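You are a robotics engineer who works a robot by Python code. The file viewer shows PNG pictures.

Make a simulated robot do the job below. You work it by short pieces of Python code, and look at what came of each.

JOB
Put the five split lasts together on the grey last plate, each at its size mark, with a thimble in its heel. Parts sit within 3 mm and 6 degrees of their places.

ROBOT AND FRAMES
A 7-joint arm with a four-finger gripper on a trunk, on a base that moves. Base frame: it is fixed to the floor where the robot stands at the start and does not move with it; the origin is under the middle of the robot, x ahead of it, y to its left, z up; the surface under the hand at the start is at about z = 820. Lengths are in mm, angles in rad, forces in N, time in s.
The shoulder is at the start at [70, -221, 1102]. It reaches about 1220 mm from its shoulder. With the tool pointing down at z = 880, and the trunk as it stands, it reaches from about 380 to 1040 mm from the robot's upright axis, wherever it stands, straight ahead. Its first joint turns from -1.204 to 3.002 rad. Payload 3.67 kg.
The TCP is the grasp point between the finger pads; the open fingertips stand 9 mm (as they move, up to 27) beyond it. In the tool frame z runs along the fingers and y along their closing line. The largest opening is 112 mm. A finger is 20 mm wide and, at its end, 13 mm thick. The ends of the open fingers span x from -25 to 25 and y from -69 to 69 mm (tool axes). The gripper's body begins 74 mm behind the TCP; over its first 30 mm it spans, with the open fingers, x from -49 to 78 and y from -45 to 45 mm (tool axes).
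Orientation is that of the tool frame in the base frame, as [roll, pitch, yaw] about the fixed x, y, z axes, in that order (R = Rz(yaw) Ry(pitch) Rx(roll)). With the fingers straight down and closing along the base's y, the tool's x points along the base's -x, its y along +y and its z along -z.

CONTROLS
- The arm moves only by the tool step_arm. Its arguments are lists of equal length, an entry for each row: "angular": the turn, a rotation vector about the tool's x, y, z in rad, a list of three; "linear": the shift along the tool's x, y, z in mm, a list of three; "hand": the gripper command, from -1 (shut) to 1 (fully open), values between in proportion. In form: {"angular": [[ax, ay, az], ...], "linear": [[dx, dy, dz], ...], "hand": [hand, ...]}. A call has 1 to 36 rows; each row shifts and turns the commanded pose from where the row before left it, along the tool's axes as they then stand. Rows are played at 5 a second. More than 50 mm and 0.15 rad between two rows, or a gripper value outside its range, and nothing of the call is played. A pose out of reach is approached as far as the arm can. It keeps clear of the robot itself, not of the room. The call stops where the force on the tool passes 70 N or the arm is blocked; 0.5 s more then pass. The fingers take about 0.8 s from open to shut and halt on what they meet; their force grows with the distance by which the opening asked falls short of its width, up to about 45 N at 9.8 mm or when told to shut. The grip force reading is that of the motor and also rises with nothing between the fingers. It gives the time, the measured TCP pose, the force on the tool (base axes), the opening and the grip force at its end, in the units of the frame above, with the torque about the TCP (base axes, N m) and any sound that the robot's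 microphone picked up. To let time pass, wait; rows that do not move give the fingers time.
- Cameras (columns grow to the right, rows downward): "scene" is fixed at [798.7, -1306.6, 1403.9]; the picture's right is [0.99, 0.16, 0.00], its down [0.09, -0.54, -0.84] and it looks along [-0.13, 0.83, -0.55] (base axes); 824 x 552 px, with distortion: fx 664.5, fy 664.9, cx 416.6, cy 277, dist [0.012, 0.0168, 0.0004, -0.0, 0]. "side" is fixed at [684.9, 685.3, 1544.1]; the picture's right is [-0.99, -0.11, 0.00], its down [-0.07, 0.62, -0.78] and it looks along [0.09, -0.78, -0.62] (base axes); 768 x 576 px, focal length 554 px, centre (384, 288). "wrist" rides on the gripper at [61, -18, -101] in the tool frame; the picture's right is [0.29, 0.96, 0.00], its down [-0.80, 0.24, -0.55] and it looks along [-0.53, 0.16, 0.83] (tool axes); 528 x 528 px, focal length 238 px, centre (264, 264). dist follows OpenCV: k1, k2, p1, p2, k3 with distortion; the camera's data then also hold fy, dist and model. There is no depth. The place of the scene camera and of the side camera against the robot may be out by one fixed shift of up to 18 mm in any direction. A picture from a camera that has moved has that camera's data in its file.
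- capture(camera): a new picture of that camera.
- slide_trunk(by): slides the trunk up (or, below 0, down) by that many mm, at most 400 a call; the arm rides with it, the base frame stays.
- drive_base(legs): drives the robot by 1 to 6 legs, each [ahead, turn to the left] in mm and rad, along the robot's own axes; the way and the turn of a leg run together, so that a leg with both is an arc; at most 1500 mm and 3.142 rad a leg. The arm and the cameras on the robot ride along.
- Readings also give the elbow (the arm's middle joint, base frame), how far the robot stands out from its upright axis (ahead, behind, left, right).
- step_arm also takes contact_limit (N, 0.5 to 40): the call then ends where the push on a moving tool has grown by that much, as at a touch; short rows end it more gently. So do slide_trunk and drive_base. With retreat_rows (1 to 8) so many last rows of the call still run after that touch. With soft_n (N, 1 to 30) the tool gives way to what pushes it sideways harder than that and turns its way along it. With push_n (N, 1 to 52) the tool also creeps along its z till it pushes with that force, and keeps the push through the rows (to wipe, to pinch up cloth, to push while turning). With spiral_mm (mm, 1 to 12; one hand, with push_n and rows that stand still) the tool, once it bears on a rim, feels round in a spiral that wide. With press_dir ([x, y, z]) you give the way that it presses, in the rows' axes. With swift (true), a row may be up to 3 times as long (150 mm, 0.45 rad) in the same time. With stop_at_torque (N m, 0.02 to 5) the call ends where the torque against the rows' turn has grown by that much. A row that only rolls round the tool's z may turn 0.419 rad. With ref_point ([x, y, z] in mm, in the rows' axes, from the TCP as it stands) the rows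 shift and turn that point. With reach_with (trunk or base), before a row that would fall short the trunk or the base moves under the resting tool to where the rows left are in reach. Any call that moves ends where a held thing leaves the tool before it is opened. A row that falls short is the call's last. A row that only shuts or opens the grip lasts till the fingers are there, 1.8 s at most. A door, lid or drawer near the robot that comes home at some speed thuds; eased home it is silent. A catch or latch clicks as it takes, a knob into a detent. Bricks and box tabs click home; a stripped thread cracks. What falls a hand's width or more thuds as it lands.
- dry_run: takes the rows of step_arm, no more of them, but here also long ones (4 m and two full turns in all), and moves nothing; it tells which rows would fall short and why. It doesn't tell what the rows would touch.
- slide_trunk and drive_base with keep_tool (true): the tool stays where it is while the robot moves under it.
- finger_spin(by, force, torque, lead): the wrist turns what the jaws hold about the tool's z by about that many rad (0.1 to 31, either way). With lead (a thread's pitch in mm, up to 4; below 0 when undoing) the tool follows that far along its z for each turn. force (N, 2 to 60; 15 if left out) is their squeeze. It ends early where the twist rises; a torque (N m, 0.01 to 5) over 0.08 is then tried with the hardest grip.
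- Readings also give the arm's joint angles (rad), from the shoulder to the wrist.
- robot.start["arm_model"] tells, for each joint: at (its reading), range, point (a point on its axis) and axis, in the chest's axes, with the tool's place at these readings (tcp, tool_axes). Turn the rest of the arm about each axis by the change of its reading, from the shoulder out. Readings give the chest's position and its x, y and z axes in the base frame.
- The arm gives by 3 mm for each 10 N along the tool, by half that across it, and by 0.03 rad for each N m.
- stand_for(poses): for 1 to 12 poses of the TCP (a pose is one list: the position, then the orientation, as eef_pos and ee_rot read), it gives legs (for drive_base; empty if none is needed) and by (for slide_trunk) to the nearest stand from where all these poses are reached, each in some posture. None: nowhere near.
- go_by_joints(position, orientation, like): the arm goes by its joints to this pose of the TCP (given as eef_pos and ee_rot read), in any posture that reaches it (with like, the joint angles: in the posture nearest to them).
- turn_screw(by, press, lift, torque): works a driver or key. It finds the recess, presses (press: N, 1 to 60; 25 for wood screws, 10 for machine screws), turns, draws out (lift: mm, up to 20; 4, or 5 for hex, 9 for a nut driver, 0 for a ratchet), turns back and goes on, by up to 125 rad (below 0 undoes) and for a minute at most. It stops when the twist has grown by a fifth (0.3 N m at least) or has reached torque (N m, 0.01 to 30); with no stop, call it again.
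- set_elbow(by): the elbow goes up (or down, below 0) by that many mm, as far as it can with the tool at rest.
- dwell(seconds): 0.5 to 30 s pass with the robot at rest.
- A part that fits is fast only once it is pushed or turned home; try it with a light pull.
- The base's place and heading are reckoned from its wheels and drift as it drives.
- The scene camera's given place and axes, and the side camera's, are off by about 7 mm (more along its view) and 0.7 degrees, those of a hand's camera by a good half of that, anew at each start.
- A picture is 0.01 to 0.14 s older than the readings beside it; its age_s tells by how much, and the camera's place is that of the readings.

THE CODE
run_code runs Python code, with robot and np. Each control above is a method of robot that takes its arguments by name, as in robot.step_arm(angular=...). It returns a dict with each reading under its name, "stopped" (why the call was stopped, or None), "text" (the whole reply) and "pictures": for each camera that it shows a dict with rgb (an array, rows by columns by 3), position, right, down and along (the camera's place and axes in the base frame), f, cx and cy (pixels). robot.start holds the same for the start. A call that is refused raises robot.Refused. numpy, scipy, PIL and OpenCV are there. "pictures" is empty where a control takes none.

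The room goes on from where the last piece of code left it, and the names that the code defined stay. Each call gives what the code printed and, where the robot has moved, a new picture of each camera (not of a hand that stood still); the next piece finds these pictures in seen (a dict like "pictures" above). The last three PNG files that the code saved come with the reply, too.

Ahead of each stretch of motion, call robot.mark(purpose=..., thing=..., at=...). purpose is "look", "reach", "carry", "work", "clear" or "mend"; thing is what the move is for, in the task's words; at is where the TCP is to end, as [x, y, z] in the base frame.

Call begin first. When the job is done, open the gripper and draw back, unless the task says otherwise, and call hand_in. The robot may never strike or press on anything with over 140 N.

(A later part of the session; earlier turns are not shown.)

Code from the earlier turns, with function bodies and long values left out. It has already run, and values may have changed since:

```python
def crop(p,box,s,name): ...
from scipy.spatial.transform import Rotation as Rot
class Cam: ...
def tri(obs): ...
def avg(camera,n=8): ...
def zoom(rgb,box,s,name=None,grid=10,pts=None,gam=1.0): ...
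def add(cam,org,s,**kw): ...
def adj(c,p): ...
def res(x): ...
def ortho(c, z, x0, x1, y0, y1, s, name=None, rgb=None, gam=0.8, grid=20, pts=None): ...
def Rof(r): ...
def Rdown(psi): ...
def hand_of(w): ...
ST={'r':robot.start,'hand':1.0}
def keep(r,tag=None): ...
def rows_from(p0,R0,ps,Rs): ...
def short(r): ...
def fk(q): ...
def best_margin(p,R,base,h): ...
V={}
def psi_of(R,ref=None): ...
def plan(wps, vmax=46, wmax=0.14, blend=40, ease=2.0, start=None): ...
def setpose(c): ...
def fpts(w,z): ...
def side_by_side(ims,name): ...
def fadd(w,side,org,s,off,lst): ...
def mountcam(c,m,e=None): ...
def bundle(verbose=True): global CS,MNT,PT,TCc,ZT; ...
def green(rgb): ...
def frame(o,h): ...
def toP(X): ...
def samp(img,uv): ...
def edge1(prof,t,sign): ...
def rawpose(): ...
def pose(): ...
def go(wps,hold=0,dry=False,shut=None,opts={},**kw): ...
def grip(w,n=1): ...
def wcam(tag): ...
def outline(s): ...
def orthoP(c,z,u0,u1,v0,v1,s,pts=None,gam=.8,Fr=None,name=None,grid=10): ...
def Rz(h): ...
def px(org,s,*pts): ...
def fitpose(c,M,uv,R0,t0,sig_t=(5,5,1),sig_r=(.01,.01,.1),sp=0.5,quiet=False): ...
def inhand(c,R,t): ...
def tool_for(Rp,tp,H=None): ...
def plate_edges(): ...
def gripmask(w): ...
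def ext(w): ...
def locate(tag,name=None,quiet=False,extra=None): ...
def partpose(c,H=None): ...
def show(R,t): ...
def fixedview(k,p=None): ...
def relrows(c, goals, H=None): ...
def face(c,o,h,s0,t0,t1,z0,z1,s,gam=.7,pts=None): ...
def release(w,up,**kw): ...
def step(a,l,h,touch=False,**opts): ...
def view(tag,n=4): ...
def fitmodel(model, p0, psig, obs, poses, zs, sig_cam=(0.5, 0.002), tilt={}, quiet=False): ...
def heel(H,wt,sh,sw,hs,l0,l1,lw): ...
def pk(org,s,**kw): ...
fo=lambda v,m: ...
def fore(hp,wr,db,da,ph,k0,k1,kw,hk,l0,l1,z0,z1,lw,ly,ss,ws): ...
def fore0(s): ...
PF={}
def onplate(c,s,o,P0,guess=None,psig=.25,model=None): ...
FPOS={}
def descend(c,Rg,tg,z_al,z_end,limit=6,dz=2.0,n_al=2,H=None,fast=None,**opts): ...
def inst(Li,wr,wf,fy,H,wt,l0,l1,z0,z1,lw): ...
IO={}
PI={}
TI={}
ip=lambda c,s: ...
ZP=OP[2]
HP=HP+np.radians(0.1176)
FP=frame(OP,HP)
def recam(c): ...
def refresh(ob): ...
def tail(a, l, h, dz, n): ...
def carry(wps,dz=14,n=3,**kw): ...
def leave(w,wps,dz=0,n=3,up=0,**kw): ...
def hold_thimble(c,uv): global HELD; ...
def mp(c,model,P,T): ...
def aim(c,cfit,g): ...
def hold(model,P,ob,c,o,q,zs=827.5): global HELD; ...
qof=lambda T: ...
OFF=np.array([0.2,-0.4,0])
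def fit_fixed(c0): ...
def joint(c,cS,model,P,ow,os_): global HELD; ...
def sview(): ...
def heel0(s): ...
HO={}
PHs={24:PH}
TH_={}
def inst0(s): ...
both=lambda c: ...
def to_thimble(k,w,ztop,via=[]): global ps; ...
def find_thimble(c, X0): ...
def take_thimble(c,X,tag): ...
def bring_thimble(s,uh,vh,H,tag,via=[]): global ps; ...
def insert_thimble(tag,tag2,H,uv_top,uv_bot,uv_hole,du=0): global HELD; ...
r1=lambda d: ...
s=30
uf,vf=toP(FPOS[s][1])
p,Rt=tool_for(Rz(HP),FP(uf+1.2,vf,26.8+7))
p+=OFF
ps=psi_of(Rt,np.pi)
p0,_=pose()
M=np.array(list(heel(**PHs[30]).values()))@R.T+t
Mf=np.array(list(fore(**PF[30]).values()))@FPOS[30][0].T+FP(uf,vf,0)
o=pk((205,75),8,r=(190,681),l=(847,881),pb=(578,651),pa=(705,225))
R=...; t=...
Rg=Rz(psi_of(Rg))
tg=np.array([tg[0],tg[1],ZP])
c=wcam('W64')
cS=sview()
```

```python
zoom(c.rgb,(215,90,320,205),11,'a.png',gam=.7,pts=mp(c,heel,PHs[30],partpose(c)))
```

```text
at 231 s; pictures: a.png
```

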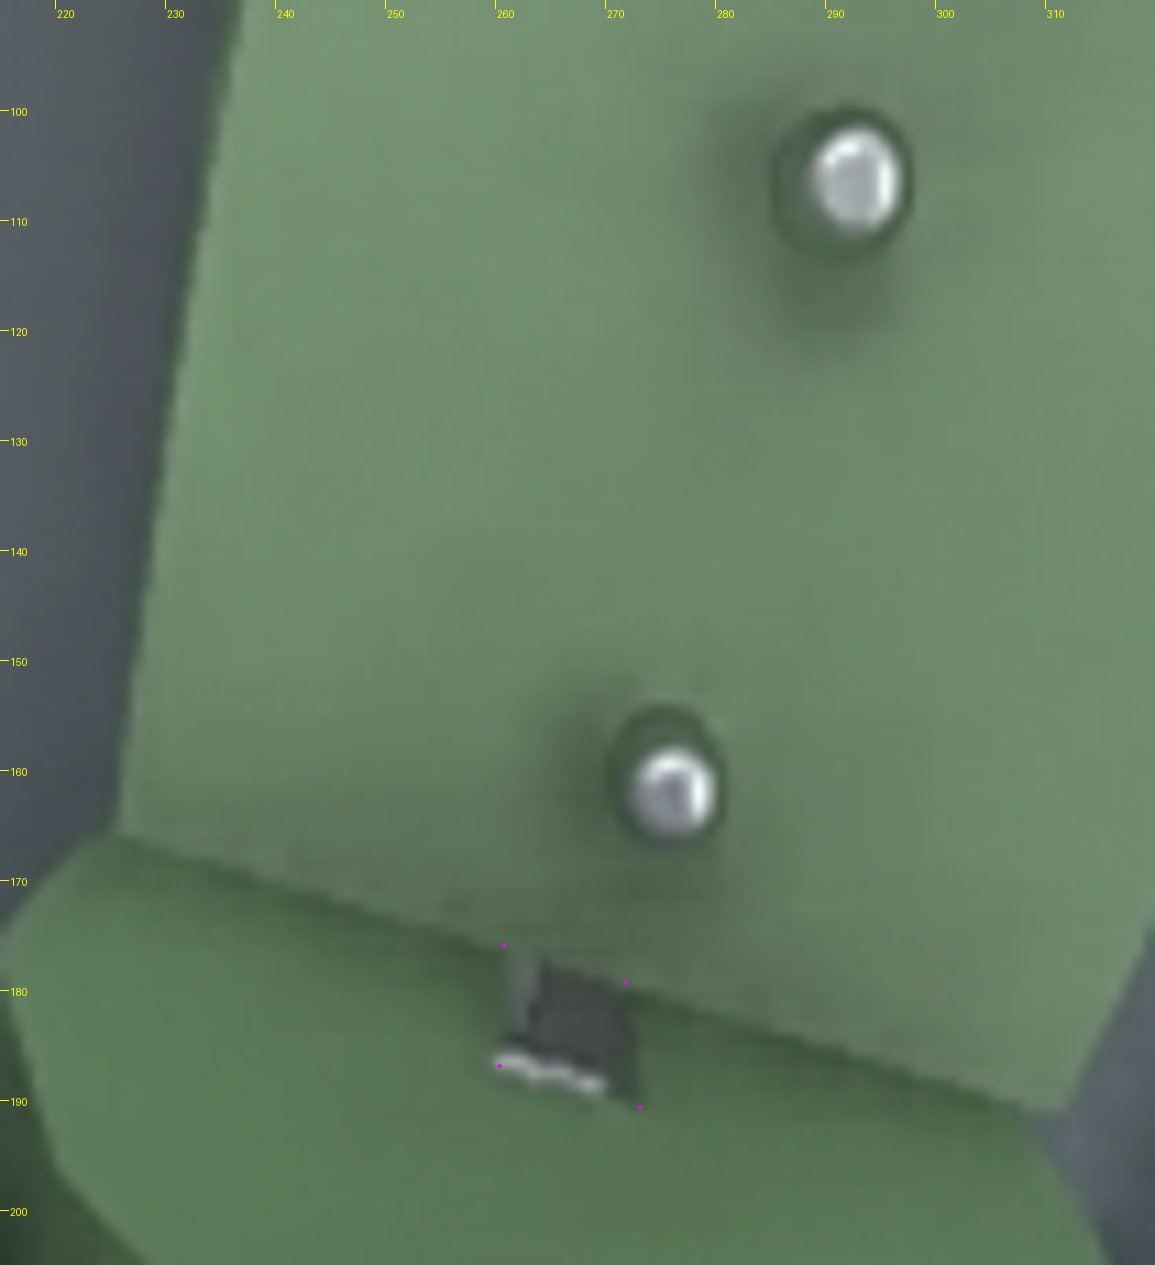

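```python
o=pk((215,90),11,r=(117,835),l=(1061,1116),pb=(674,794),pa=(858,179))
Rg,tg=onplate(c,30,o,PF[30],psig=.15); R,t=partpose(c); d=Rg.T@(t-tg); print('heel rel. forepart',d,np.degrees(Rot.from_matrix(Rg.T@R).as_rotvec()))
Rg=Rz(psi_of(Rg)); tg=np.array([tg[0],tg[1],ZP])
if -2.5<d[1]<-.8:
    r=descend(c,Rg,tg+Rg@[0.7,0.15,0],t[2]-ZP+.6,-3.5,n_al=2,fast=(19,3,4))
    view('W65'); c=wcam('W65'); cS=sview()
    side_by_side([zoom(c.rgb,(190,90,350,300),4,gam=.7),zoom(cS.rgb,(380,335,500,435),8,gam=.7)],'a.png')
```

```text
{'hp': 26.89, 'wr': 26.59, 'db': 11.2, 'da': 37.41, 'ph': 7.66, 'k0': 7.0, 'k1': 11.42, 'kw': 6.69, 'hk': 23.05, 'l0': 93.98, 'l1': 76.52, 'z0': 32.93, 'z1': 39.04, 'lw': 12.23, 'ly': -0.06, 'ss': 62.0, 'ws': 27.01}
p [ 727.42 -745.8   835.24] heading 3.32 tilt [-0.  0.]
  view 0 shift [-0.  0. -0.] max res 0.3 {}
part at plate uv [ 33.82 -93.57] z 0.08 rot deg [-0.   -0.    0.11]
heel rel. forepart [ 0.2  -2.13 25.37] [-0.    0.16  0.04]
correction [0.37 2.31 0.6 ] [ 0.01 -0.16 -0.04]
14 rows; meas-cmd [-2.48  2.81 28.76] [-4.72  6.38  0.06] cmd [ 756.44 -741.23  901.44] psi 182.87
t 232.5 pos [756.7, -741.1, 901.6] psi -177.16 z [-4. -1.] F [0.7, 0.7, 4.5] M [-0.01, 0.14, -0.04] w 52.2 gf 45.0 stop stopped in row 7: the force on the tool changed by as much as was asked; the commanded pose now lies on the row's line, as far along as the tool got
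    joint angles: [2.606, 0.651, -1.03, 1.555, 0.236, -0.798, -1.056] | joints allow a turn about the tool's z of: [4.712, -2.269] | stopped in row 7: the force on the tool changed by as much as was asked; the commanded pose now lies on the row's line, as far along as the tool got
height over seat by readings 25.3
at 232 s; pictures: scene, wrist, side, a.png
```

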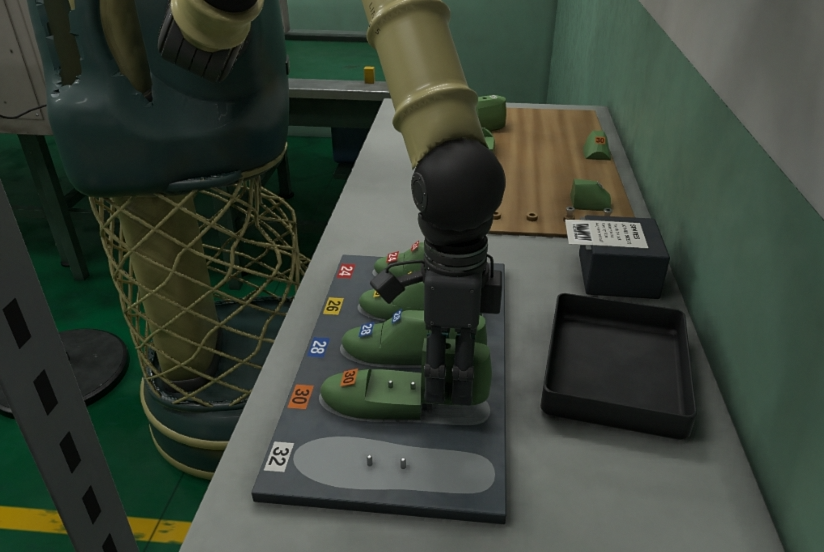

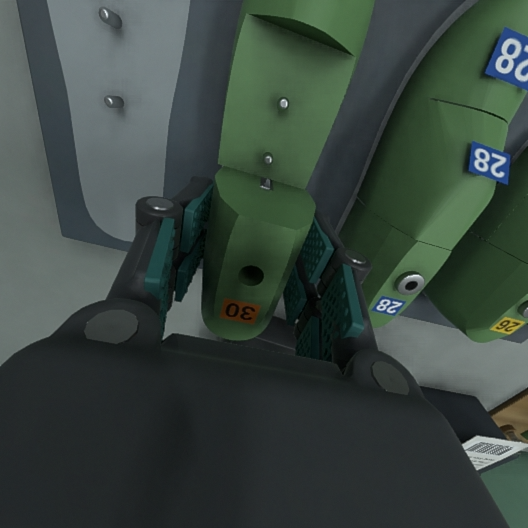

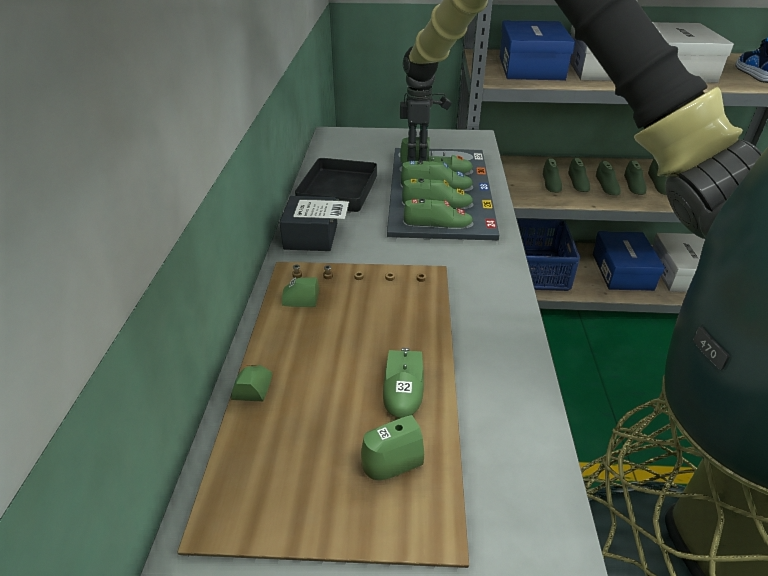

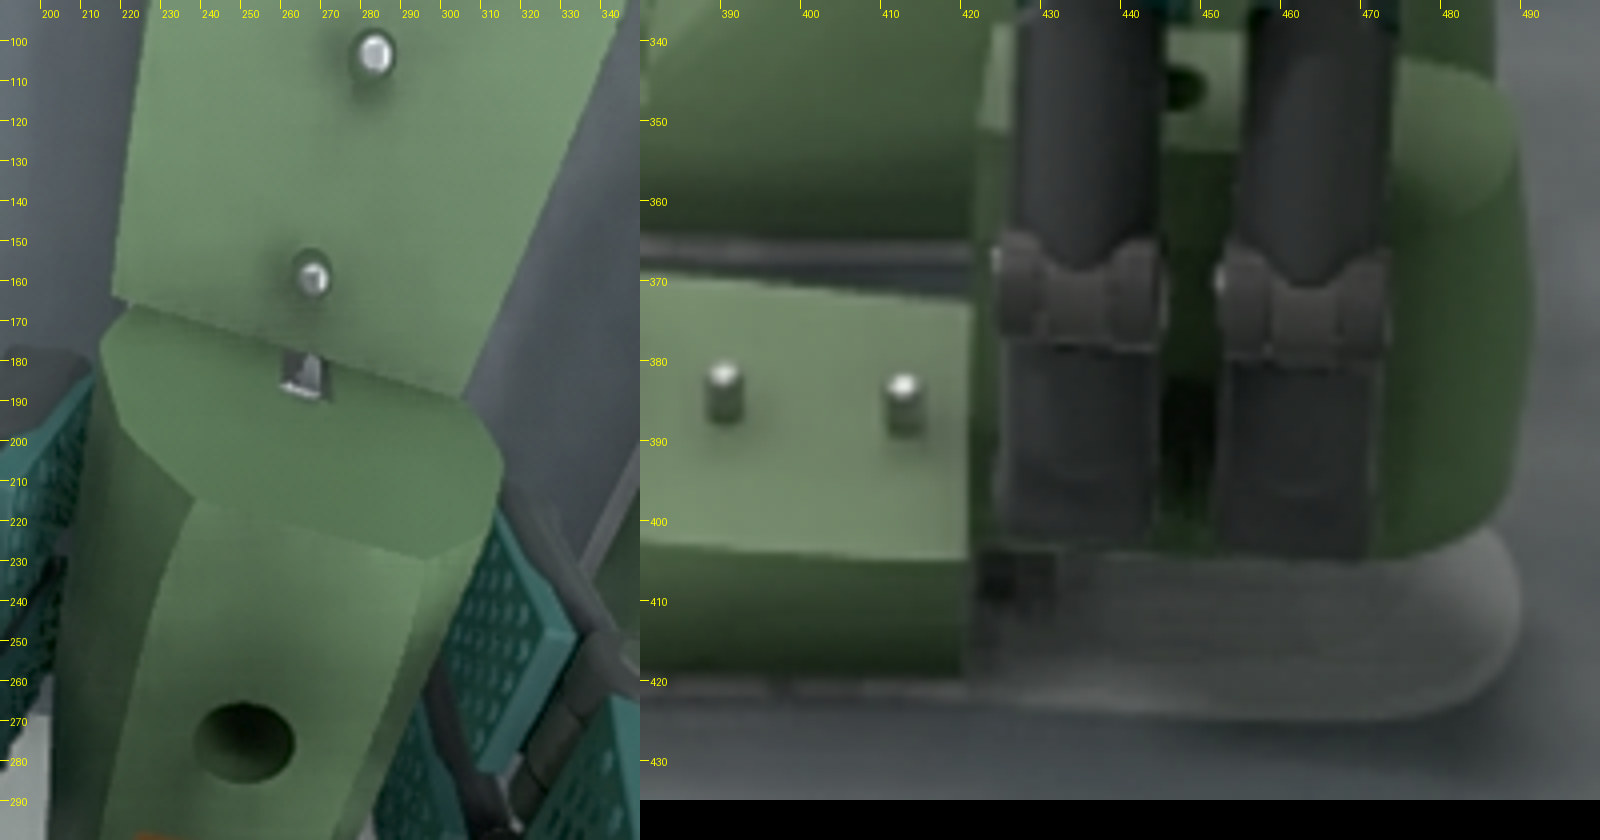

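```python
zoom(c.rgb,(210,88,315,203),11,'a.png',gam=.7,pts=mp(c,heel,PHs[30],partpose(c)))
```

```text
at 232 s; pictures: a.png
```

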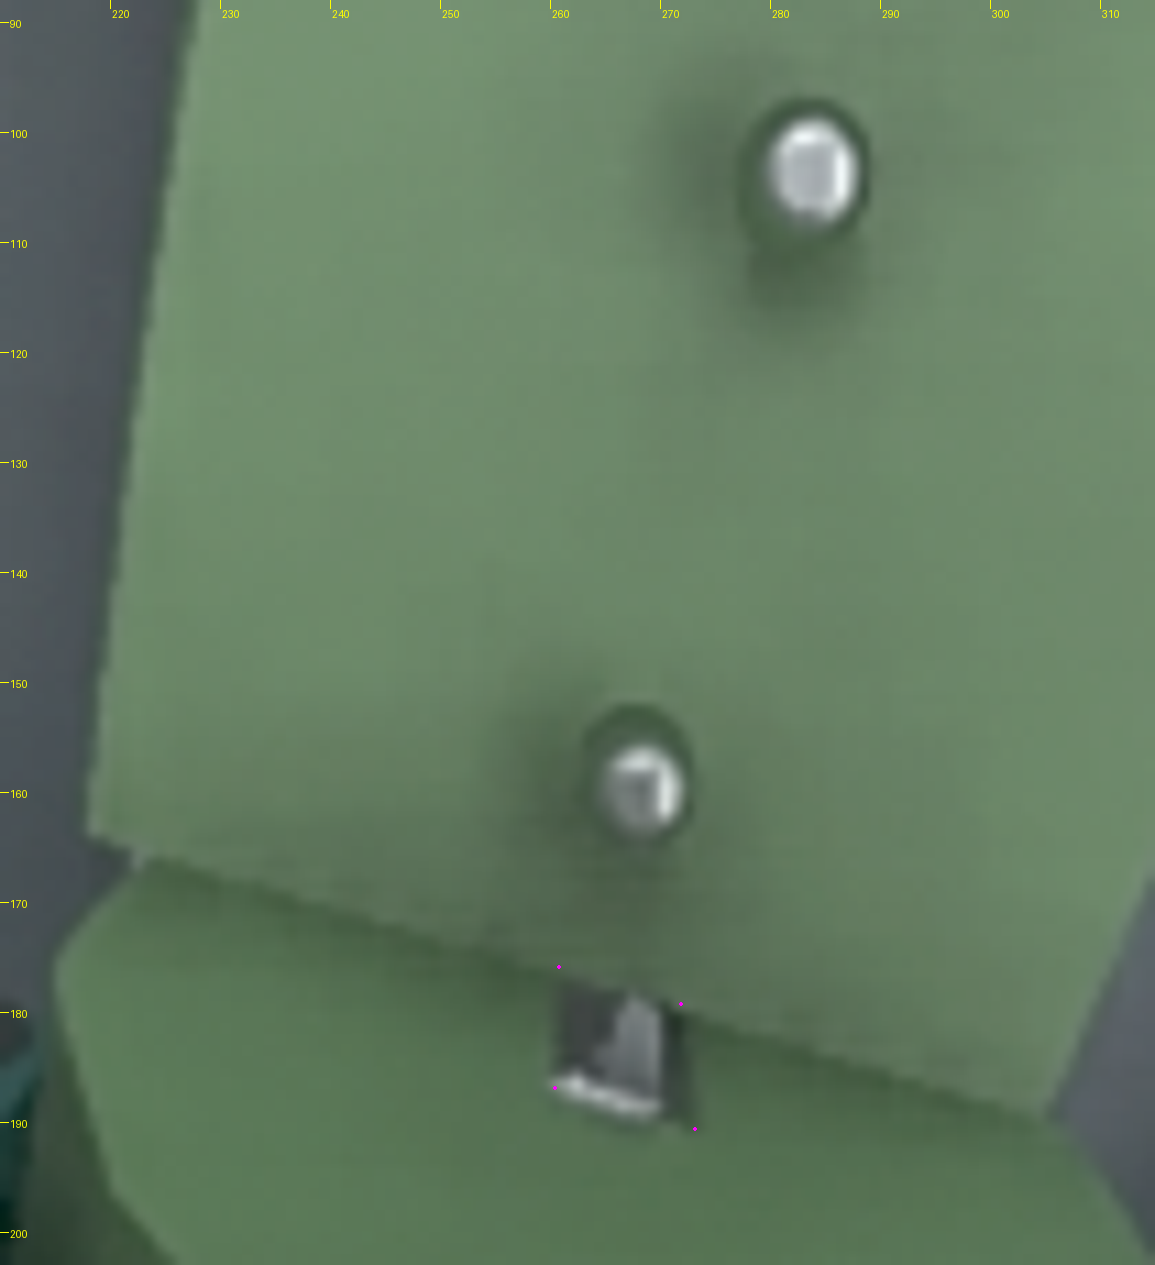

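```python
o=pk((210,88),11,r=(85,834),l=(1045,1120),pb=(642,791),pa=(813,171))
Rg,tg=onplate(c,30,o,PF[30],psig=.15); R,t=partpose(c); d=Rg.T@(t-tg); print('heel rel. forepart',d,np.degrees(Rot.from_matrix(Rg.T@R).as_rotvec()))
robot.mark(purpose='work',thing='heel 30 onto the key',at=[757,-743.5,876])
p0,R0=pose(); dd=Rz(HP)@[.6-d[0],-d[1],0]
a,l=rows_from(p0,R0,np.array([p0+dd*q for q in (.35,.7,1)]),[R0]*3)
r=step(a,l,[ST['hand']]*3,touch=True)
view('W66'); c=wcam('W66'); zoom(c.rgb,(210,88,320,205),10,'a.png',gam=.7,pts=mp(c,heel,PHs[30],partpose(c)))
```

```text
{'hp': 26.9, 'wr': 26.72, 'db': 11.21, 'da': 37.37, 'ph': 7.65, 'k0': 7.0, 'k1': 11.42, 'kw': 6.69, 'hk': 23.05, 'l0': 93.98, 'l1': 76.52, 'z0': 32.93, 'z1': 39.04, 'lw': 12.23, 'ly': -0.06, 'ss': 62.0, 'ws': 27.01}
p [ 725.51 -745.23  835.26] heading 3.38 tilt [-0.  0.]
  view 0 shift [ 0. -0. -0.] max res 0.4 {}
part at plate uv [ 31.95 -92.89] z 0.09 rot deg [-0.   -0.    0.16]
heel rel. forepart [ 0.05  2.29 25.32] [-0.21  0.3  -0.08]
3 rows; meas-cmd [ 0.71 -0.85 -0.75] [ 1.4  -2.26 -1.29] cmd [ 757.11 -743.49  901.44] psi 182.87
t 233.3 pos [758.5, -743.8, 900.4] psi -177.27 z [1. 1.] F [-0.4, 1.9, 4.3] M [0.04, 0.23, -0.05] w 52.2 gf 44.2 stop None
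    joint angles: [2.608, 0.654, -1.03, 1.55, 0.236, -0.799, -1.058] | joints allow a turn about the tool's z of: [4.712, -2.269]
at 233 s; pictures: scene, wrist, side, a.png
```

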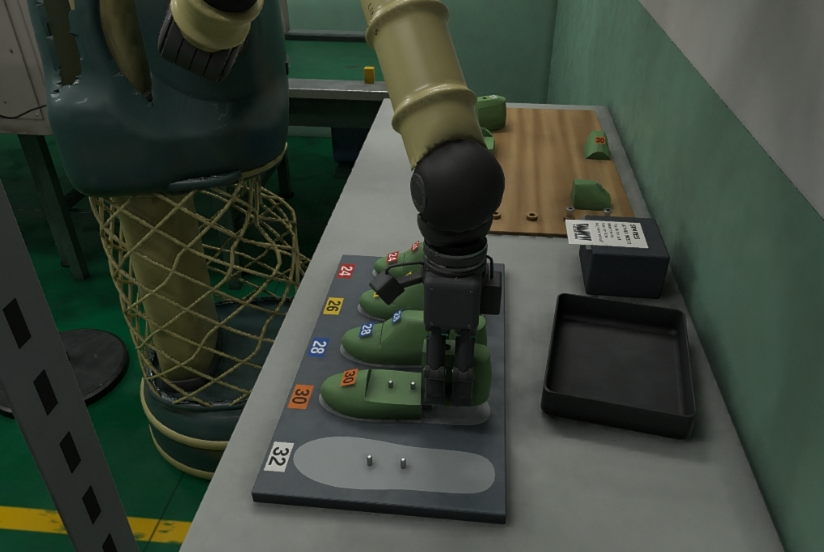

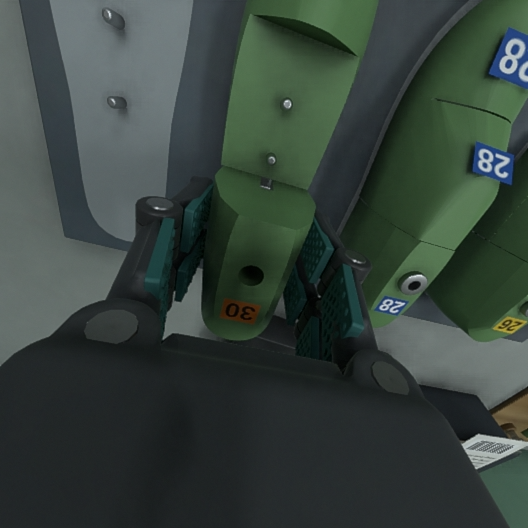

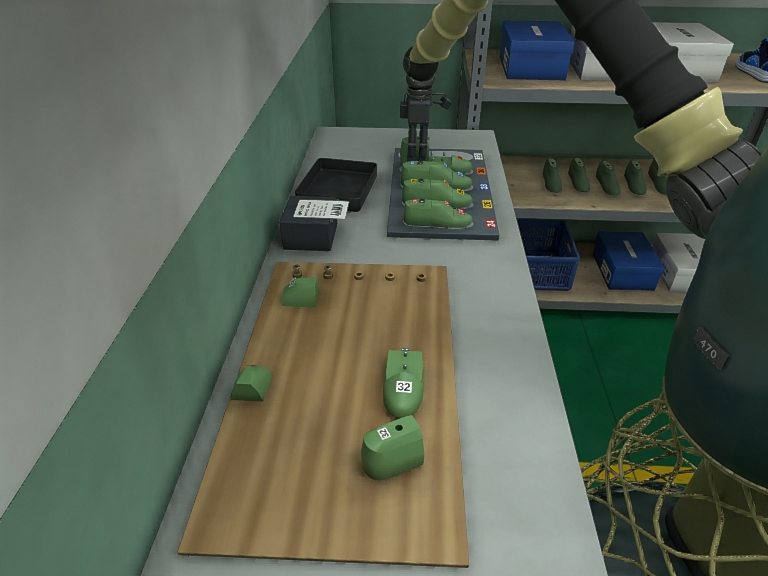

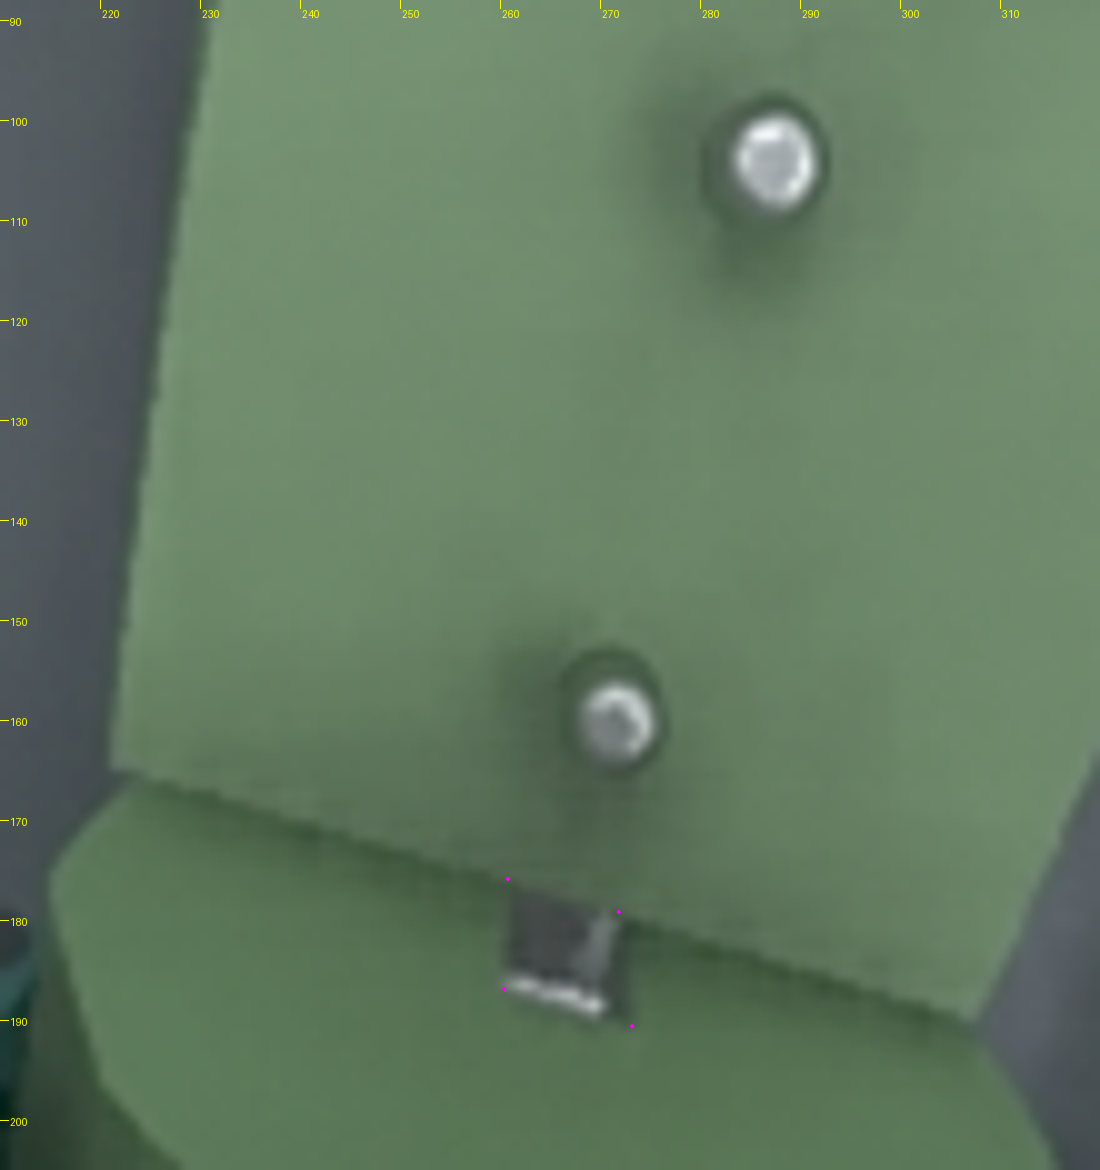

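```python
cS=sview(); R,t=partpose(c)
o=pk((210,88),10,r=(109,769),l=(977,1023),pb=(617,723),pa=(775,161))
Rg,tg=onplate(c,30,o,PF[30],psig=.15); d=Rg.T@(t-tg); print('heel rel. forepart',d,np.degrees(Rot.from_matrix(Rg.T@R).as_rotvec()))
M=np.array(list(heel(**PHs[30]).values()))@R.T+t; Mf=np.array(list(fore(**PF[30]).values()))@Rg.T+tg
zoom(cS.rgb,(385,332,460,425),12,'b.png',pts=cS.proj(np.vstack([M,Mf])),gam=.6)
side_by_side([zoom(V[k].rgb,(248,165,284,198),14,gam=.6,grid=5) for k in ('W46','W64','W66')],'a.png')
print([ (k,V[k].tp.round(0).tolist()) for k in V if abs(V[k].tp[0]-745)<25 and V[k].tp[1]<-400])
```

```text
{'hp': 26.89, 'wr': 26.57, 'db': 11.28, 'da': 37.35, 'ph': 7.65, 'k0': 7.0, 'k1': 11.42, 'kw': 6.69, 'hk': 23.05, 'l0': 93.98, 'l1': 76.52, 'z0': 32.93, 'z1': 39.04, 'lw': 12.23, 'ly': -0.06, 'ss': 62.0, 'ws': 27.01}
p [ 726.58 -746.53  835.24] heading 3.51 tilt [-0.  0.]
  view 0 shift [-0.  0. -0.] max res 0.3 {}
part at plate uv [ 32.94 -94.26] z 0.07 rot deg [-0.   -0.    0.29]
heel rel. forepart [ 0.35  0.54 24.52] [-0.14  0.18 -0.26]
[('W11', [736.0, -465.0, 899.0]), ('W12', [735.0, -462.0, 892.0]), ('W13', [735.0, -464.0, 873.0]), ('W22', [746.0, -465.0, 941.0]), ('W23', [744.0, -465.0, 918.0]), ('W30', [738.0, -560.0, 900.0]), ('W31', [742.0, -559.0, 873.0]), ('W38', [752.0, -555.0, 947.0]), ('W39', [752.0, -557.0, 921.0]), ('W46', [752.0, -653.0, 902.0]), ('W47', [751.0, -650.0, 872.0]), ('W54', [761.0, -651.0, 950.0]), ('W55', [760.0, -649.0, 945.0]), ('W56', [760.0, -649.0, 925.0]), ('W63', [760.0, -747.0, 909.0]), ('W64', [758.0, -747.0, 902.0]), ('W65', [756.0, -741.0, 901.0]), ('W66', [757.0, -745.0, 901.0])]
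at 233 s; pictures: b.png, a.png
```

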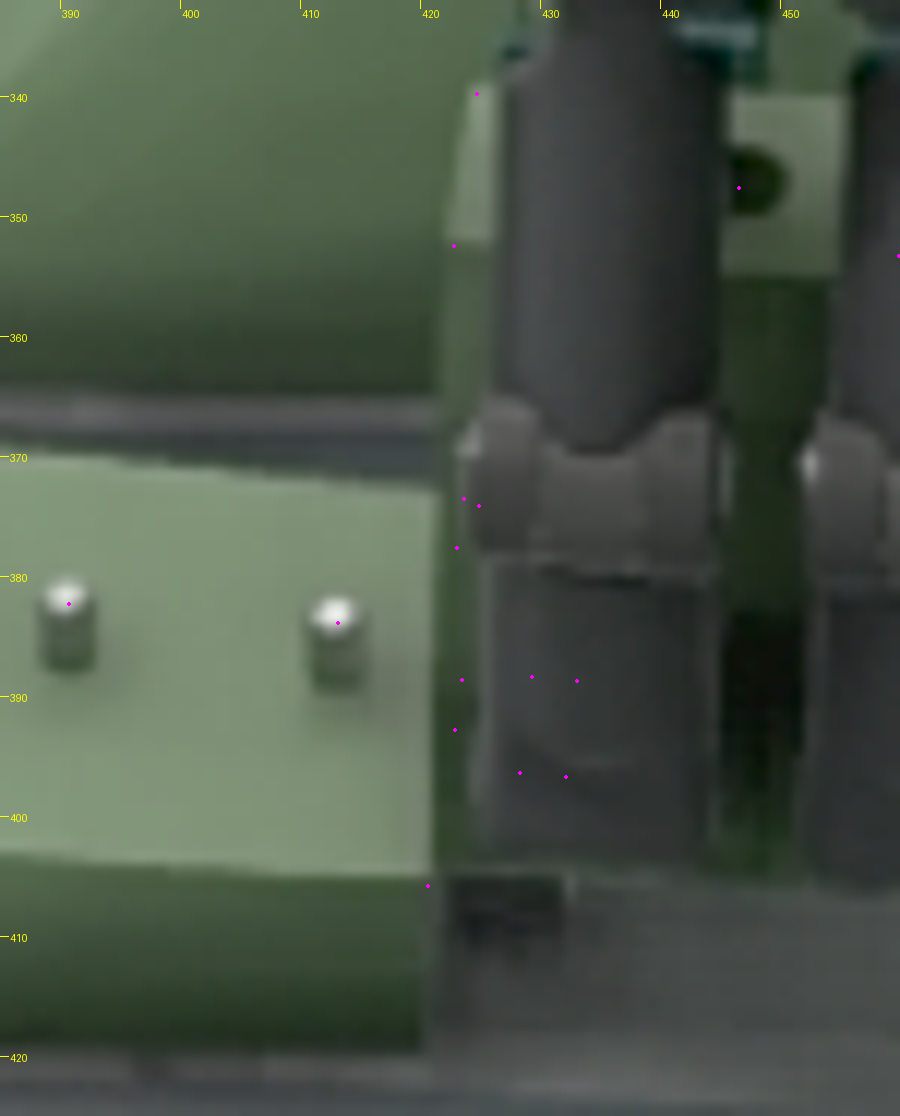

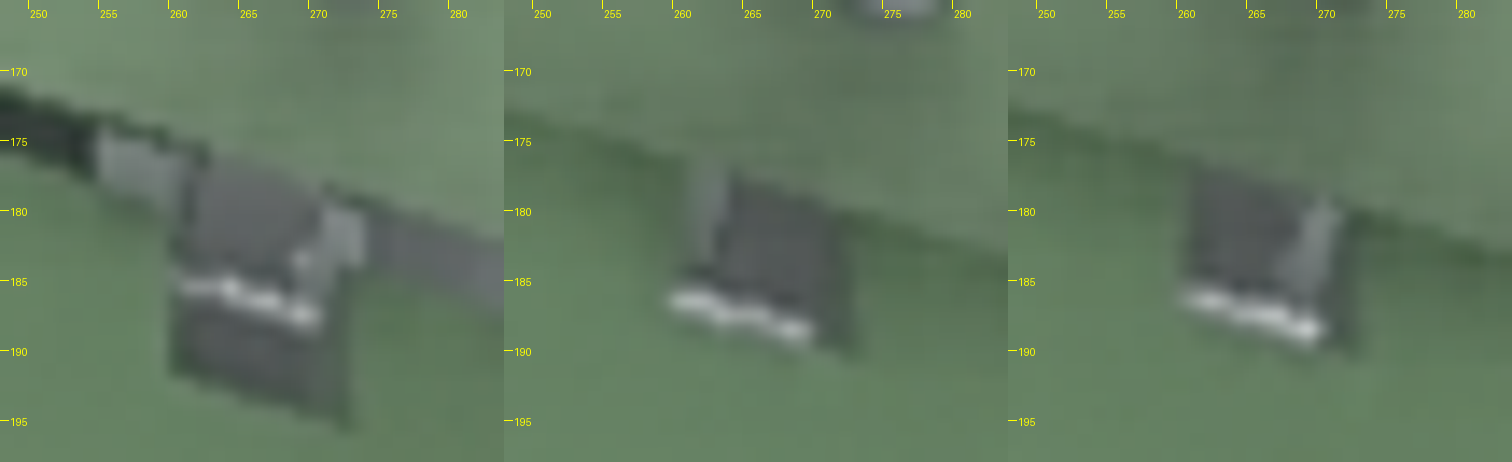

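```python
robot.mark(purpose='carry',thing='heel 30',at=[757,-744.5,877])
p0,R0=pose(); dd=Rz(HP)@[.2,-1.1,0]
P_=[p0+dd*.5,p0+dd]+[p0+dd+[0,0,z] for z in (-1,-2.5,-4.5,-8,-12,-16,-19.5,-22,-24,-26,-28)]
a,l=rows_from(p0,R0,np.array(P_),[R0]*len(P_))
r=step(a,l,[ST['hand']]*len(a),touch=True,contact_limit=7); print('height over seat %.1f'%(r['pm'][2]-ST['ztop']))
view('W67'); c=wcam('W67'); cS=sview()
side_by_side([zoom(c.rgb,(190,90,350,300),4,gam=.7),zoom(cS.rgb,(380,335,500,435),8,gam=.7)],'a.png')
```

```text
13 rows; meas-cmd [ 0.6 -0.4  2.8] [ 3.2   0.11 -0.35] cmd [ 757.97 -744.97  876.24] psi 182.86
t 236.4 pos [758.2, -745.2, 876.2] psi -177.22 z [-3.  1.] F [-2.9, 1.9, -0.7] M [0.03, 0.01, -0.06] w 52.2 gf 44.8 stop stopped in row 13: the force on the tool changed by as much as was asked; the commanded pose now lies on the row's line, as far along as the tool got
    joint angles: [2.587, 0.682, -1.011, 1.545, 0.232, -0.773, -1.056] | joints allow a turn about the tool's z of: [4.538, -2.443] | stopped in row 13: the force on the tool changed by as much as was asked; the commanded pose now lies on the row's line, as far along as the tool got
height over seat 0.1
at 236 s; pictures: scene, wrist, side, a.png
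```

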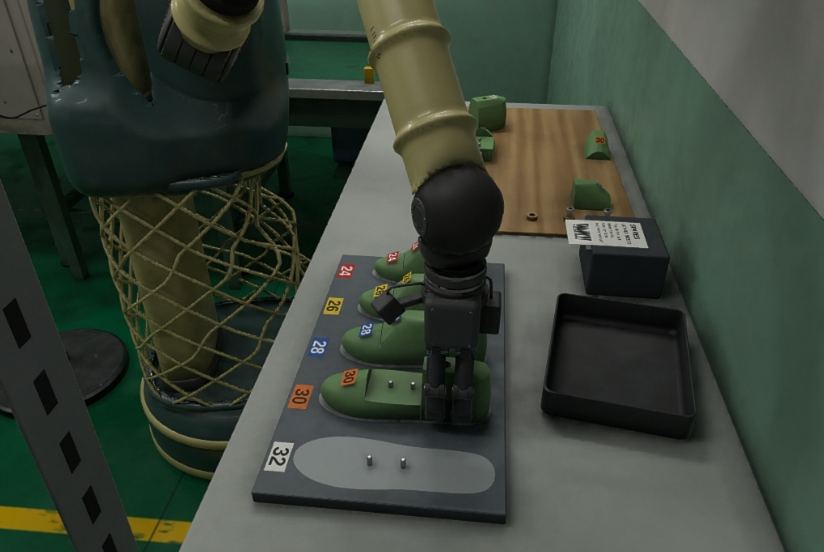

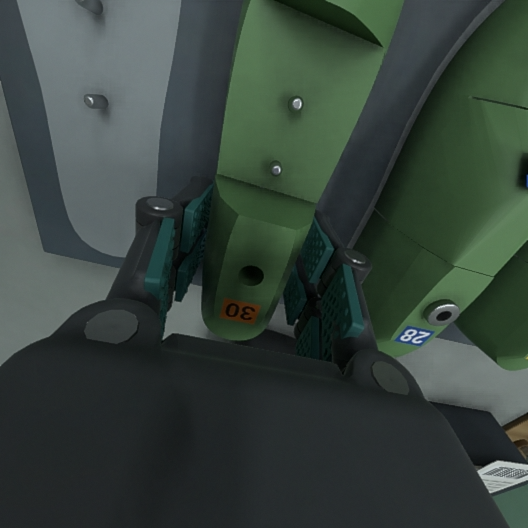

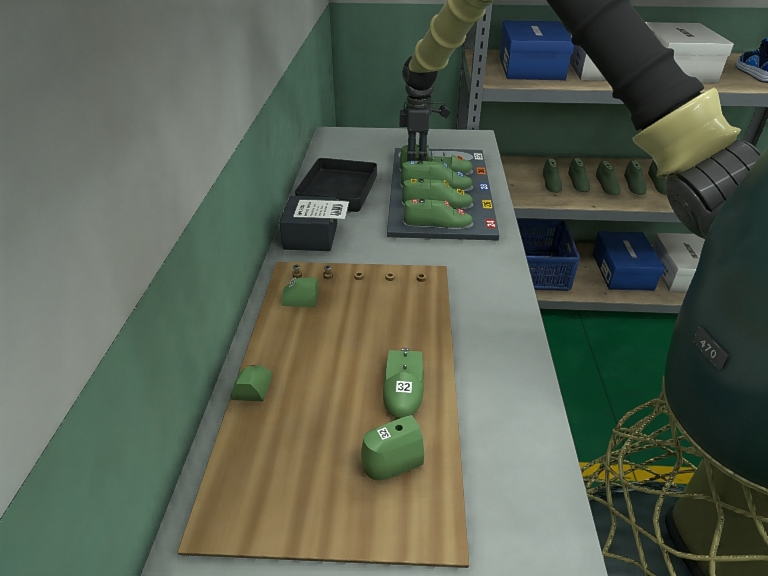

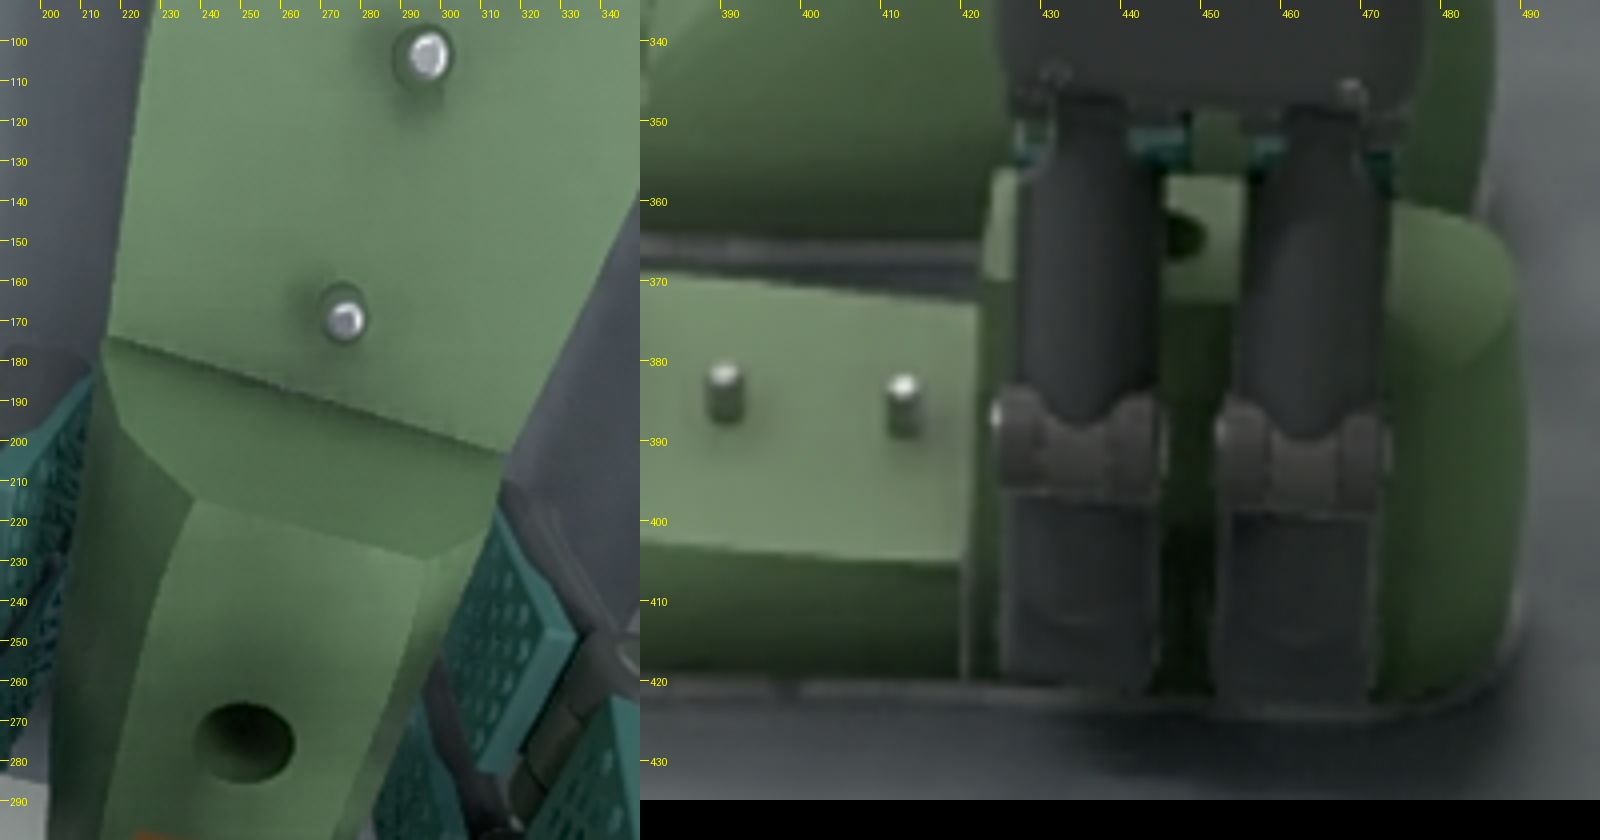

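```python
PI[30],T,cs=fitmodel(inst,PI[30],dict(Li=1,wr=.5,wf=.5,fy=.5,H=.7,wt=.5,lw=.3),IO[30],dict(a=qof(TI[30])),827.5,tilt=dict(a=(.5,.001)),quiet=True); TI[30]=T['a']
R,t=TI[30]; g=t+R@[-31,.4,0]; ps=psi_of(R)+np.pi; p0,_=pose(); print(g,np.degrees(ps))
robot.mark(purpose='reach',thing='instep 30',at=[g[0],g[1],857])
r=leave(63,[(p0[0],p0[1],962,ST['psi'],63,28),(g[0]-55,g[1]-110,958,ps,62,40),(g[0]-8,g[1]-4,940,ps,62,18),(g[0]-1,g[1],903,ps,62)],dz=10,n=2,up=1.0,vmax=48)
view('W68'); c=wcam('W68'); zoom(c.rgb,(170,120,350,300),7,'a.png',pts=ip(c,30),gam=.7)
cS=sview(); side_by_side([zoom(cS.rgb,(310,340,510,435),5,gam=.7),zoom(cS.rgb,(560,0,680,170),4,gam=.7)],'b.png')
```

```text
[978.66  76.47 827.88] 272.32187732758194
26 rows; meas-cmd [2.28 1.36 3.54] [-4.63 -7.84 -2.87] cmd [979.48  77.56 905.83] psi 272.26
t 242.8 pos [979.0, 78.5, 906.6] psi -87.89 z [ 8. -5.] F [-1.4, 0.5, 0.1] M [0.01, -0.01, 0.01] w 63.3 gf 0.1 stop None
    joint angles: [2.328, -0.063, -0.023, 1.52, 0.073, -0.805, -1.326] | joints allow a turn about the tool's z of: [1.571, -2.443]
at 243 s; pictures: scene, wrist, side, a.png, b.png
```

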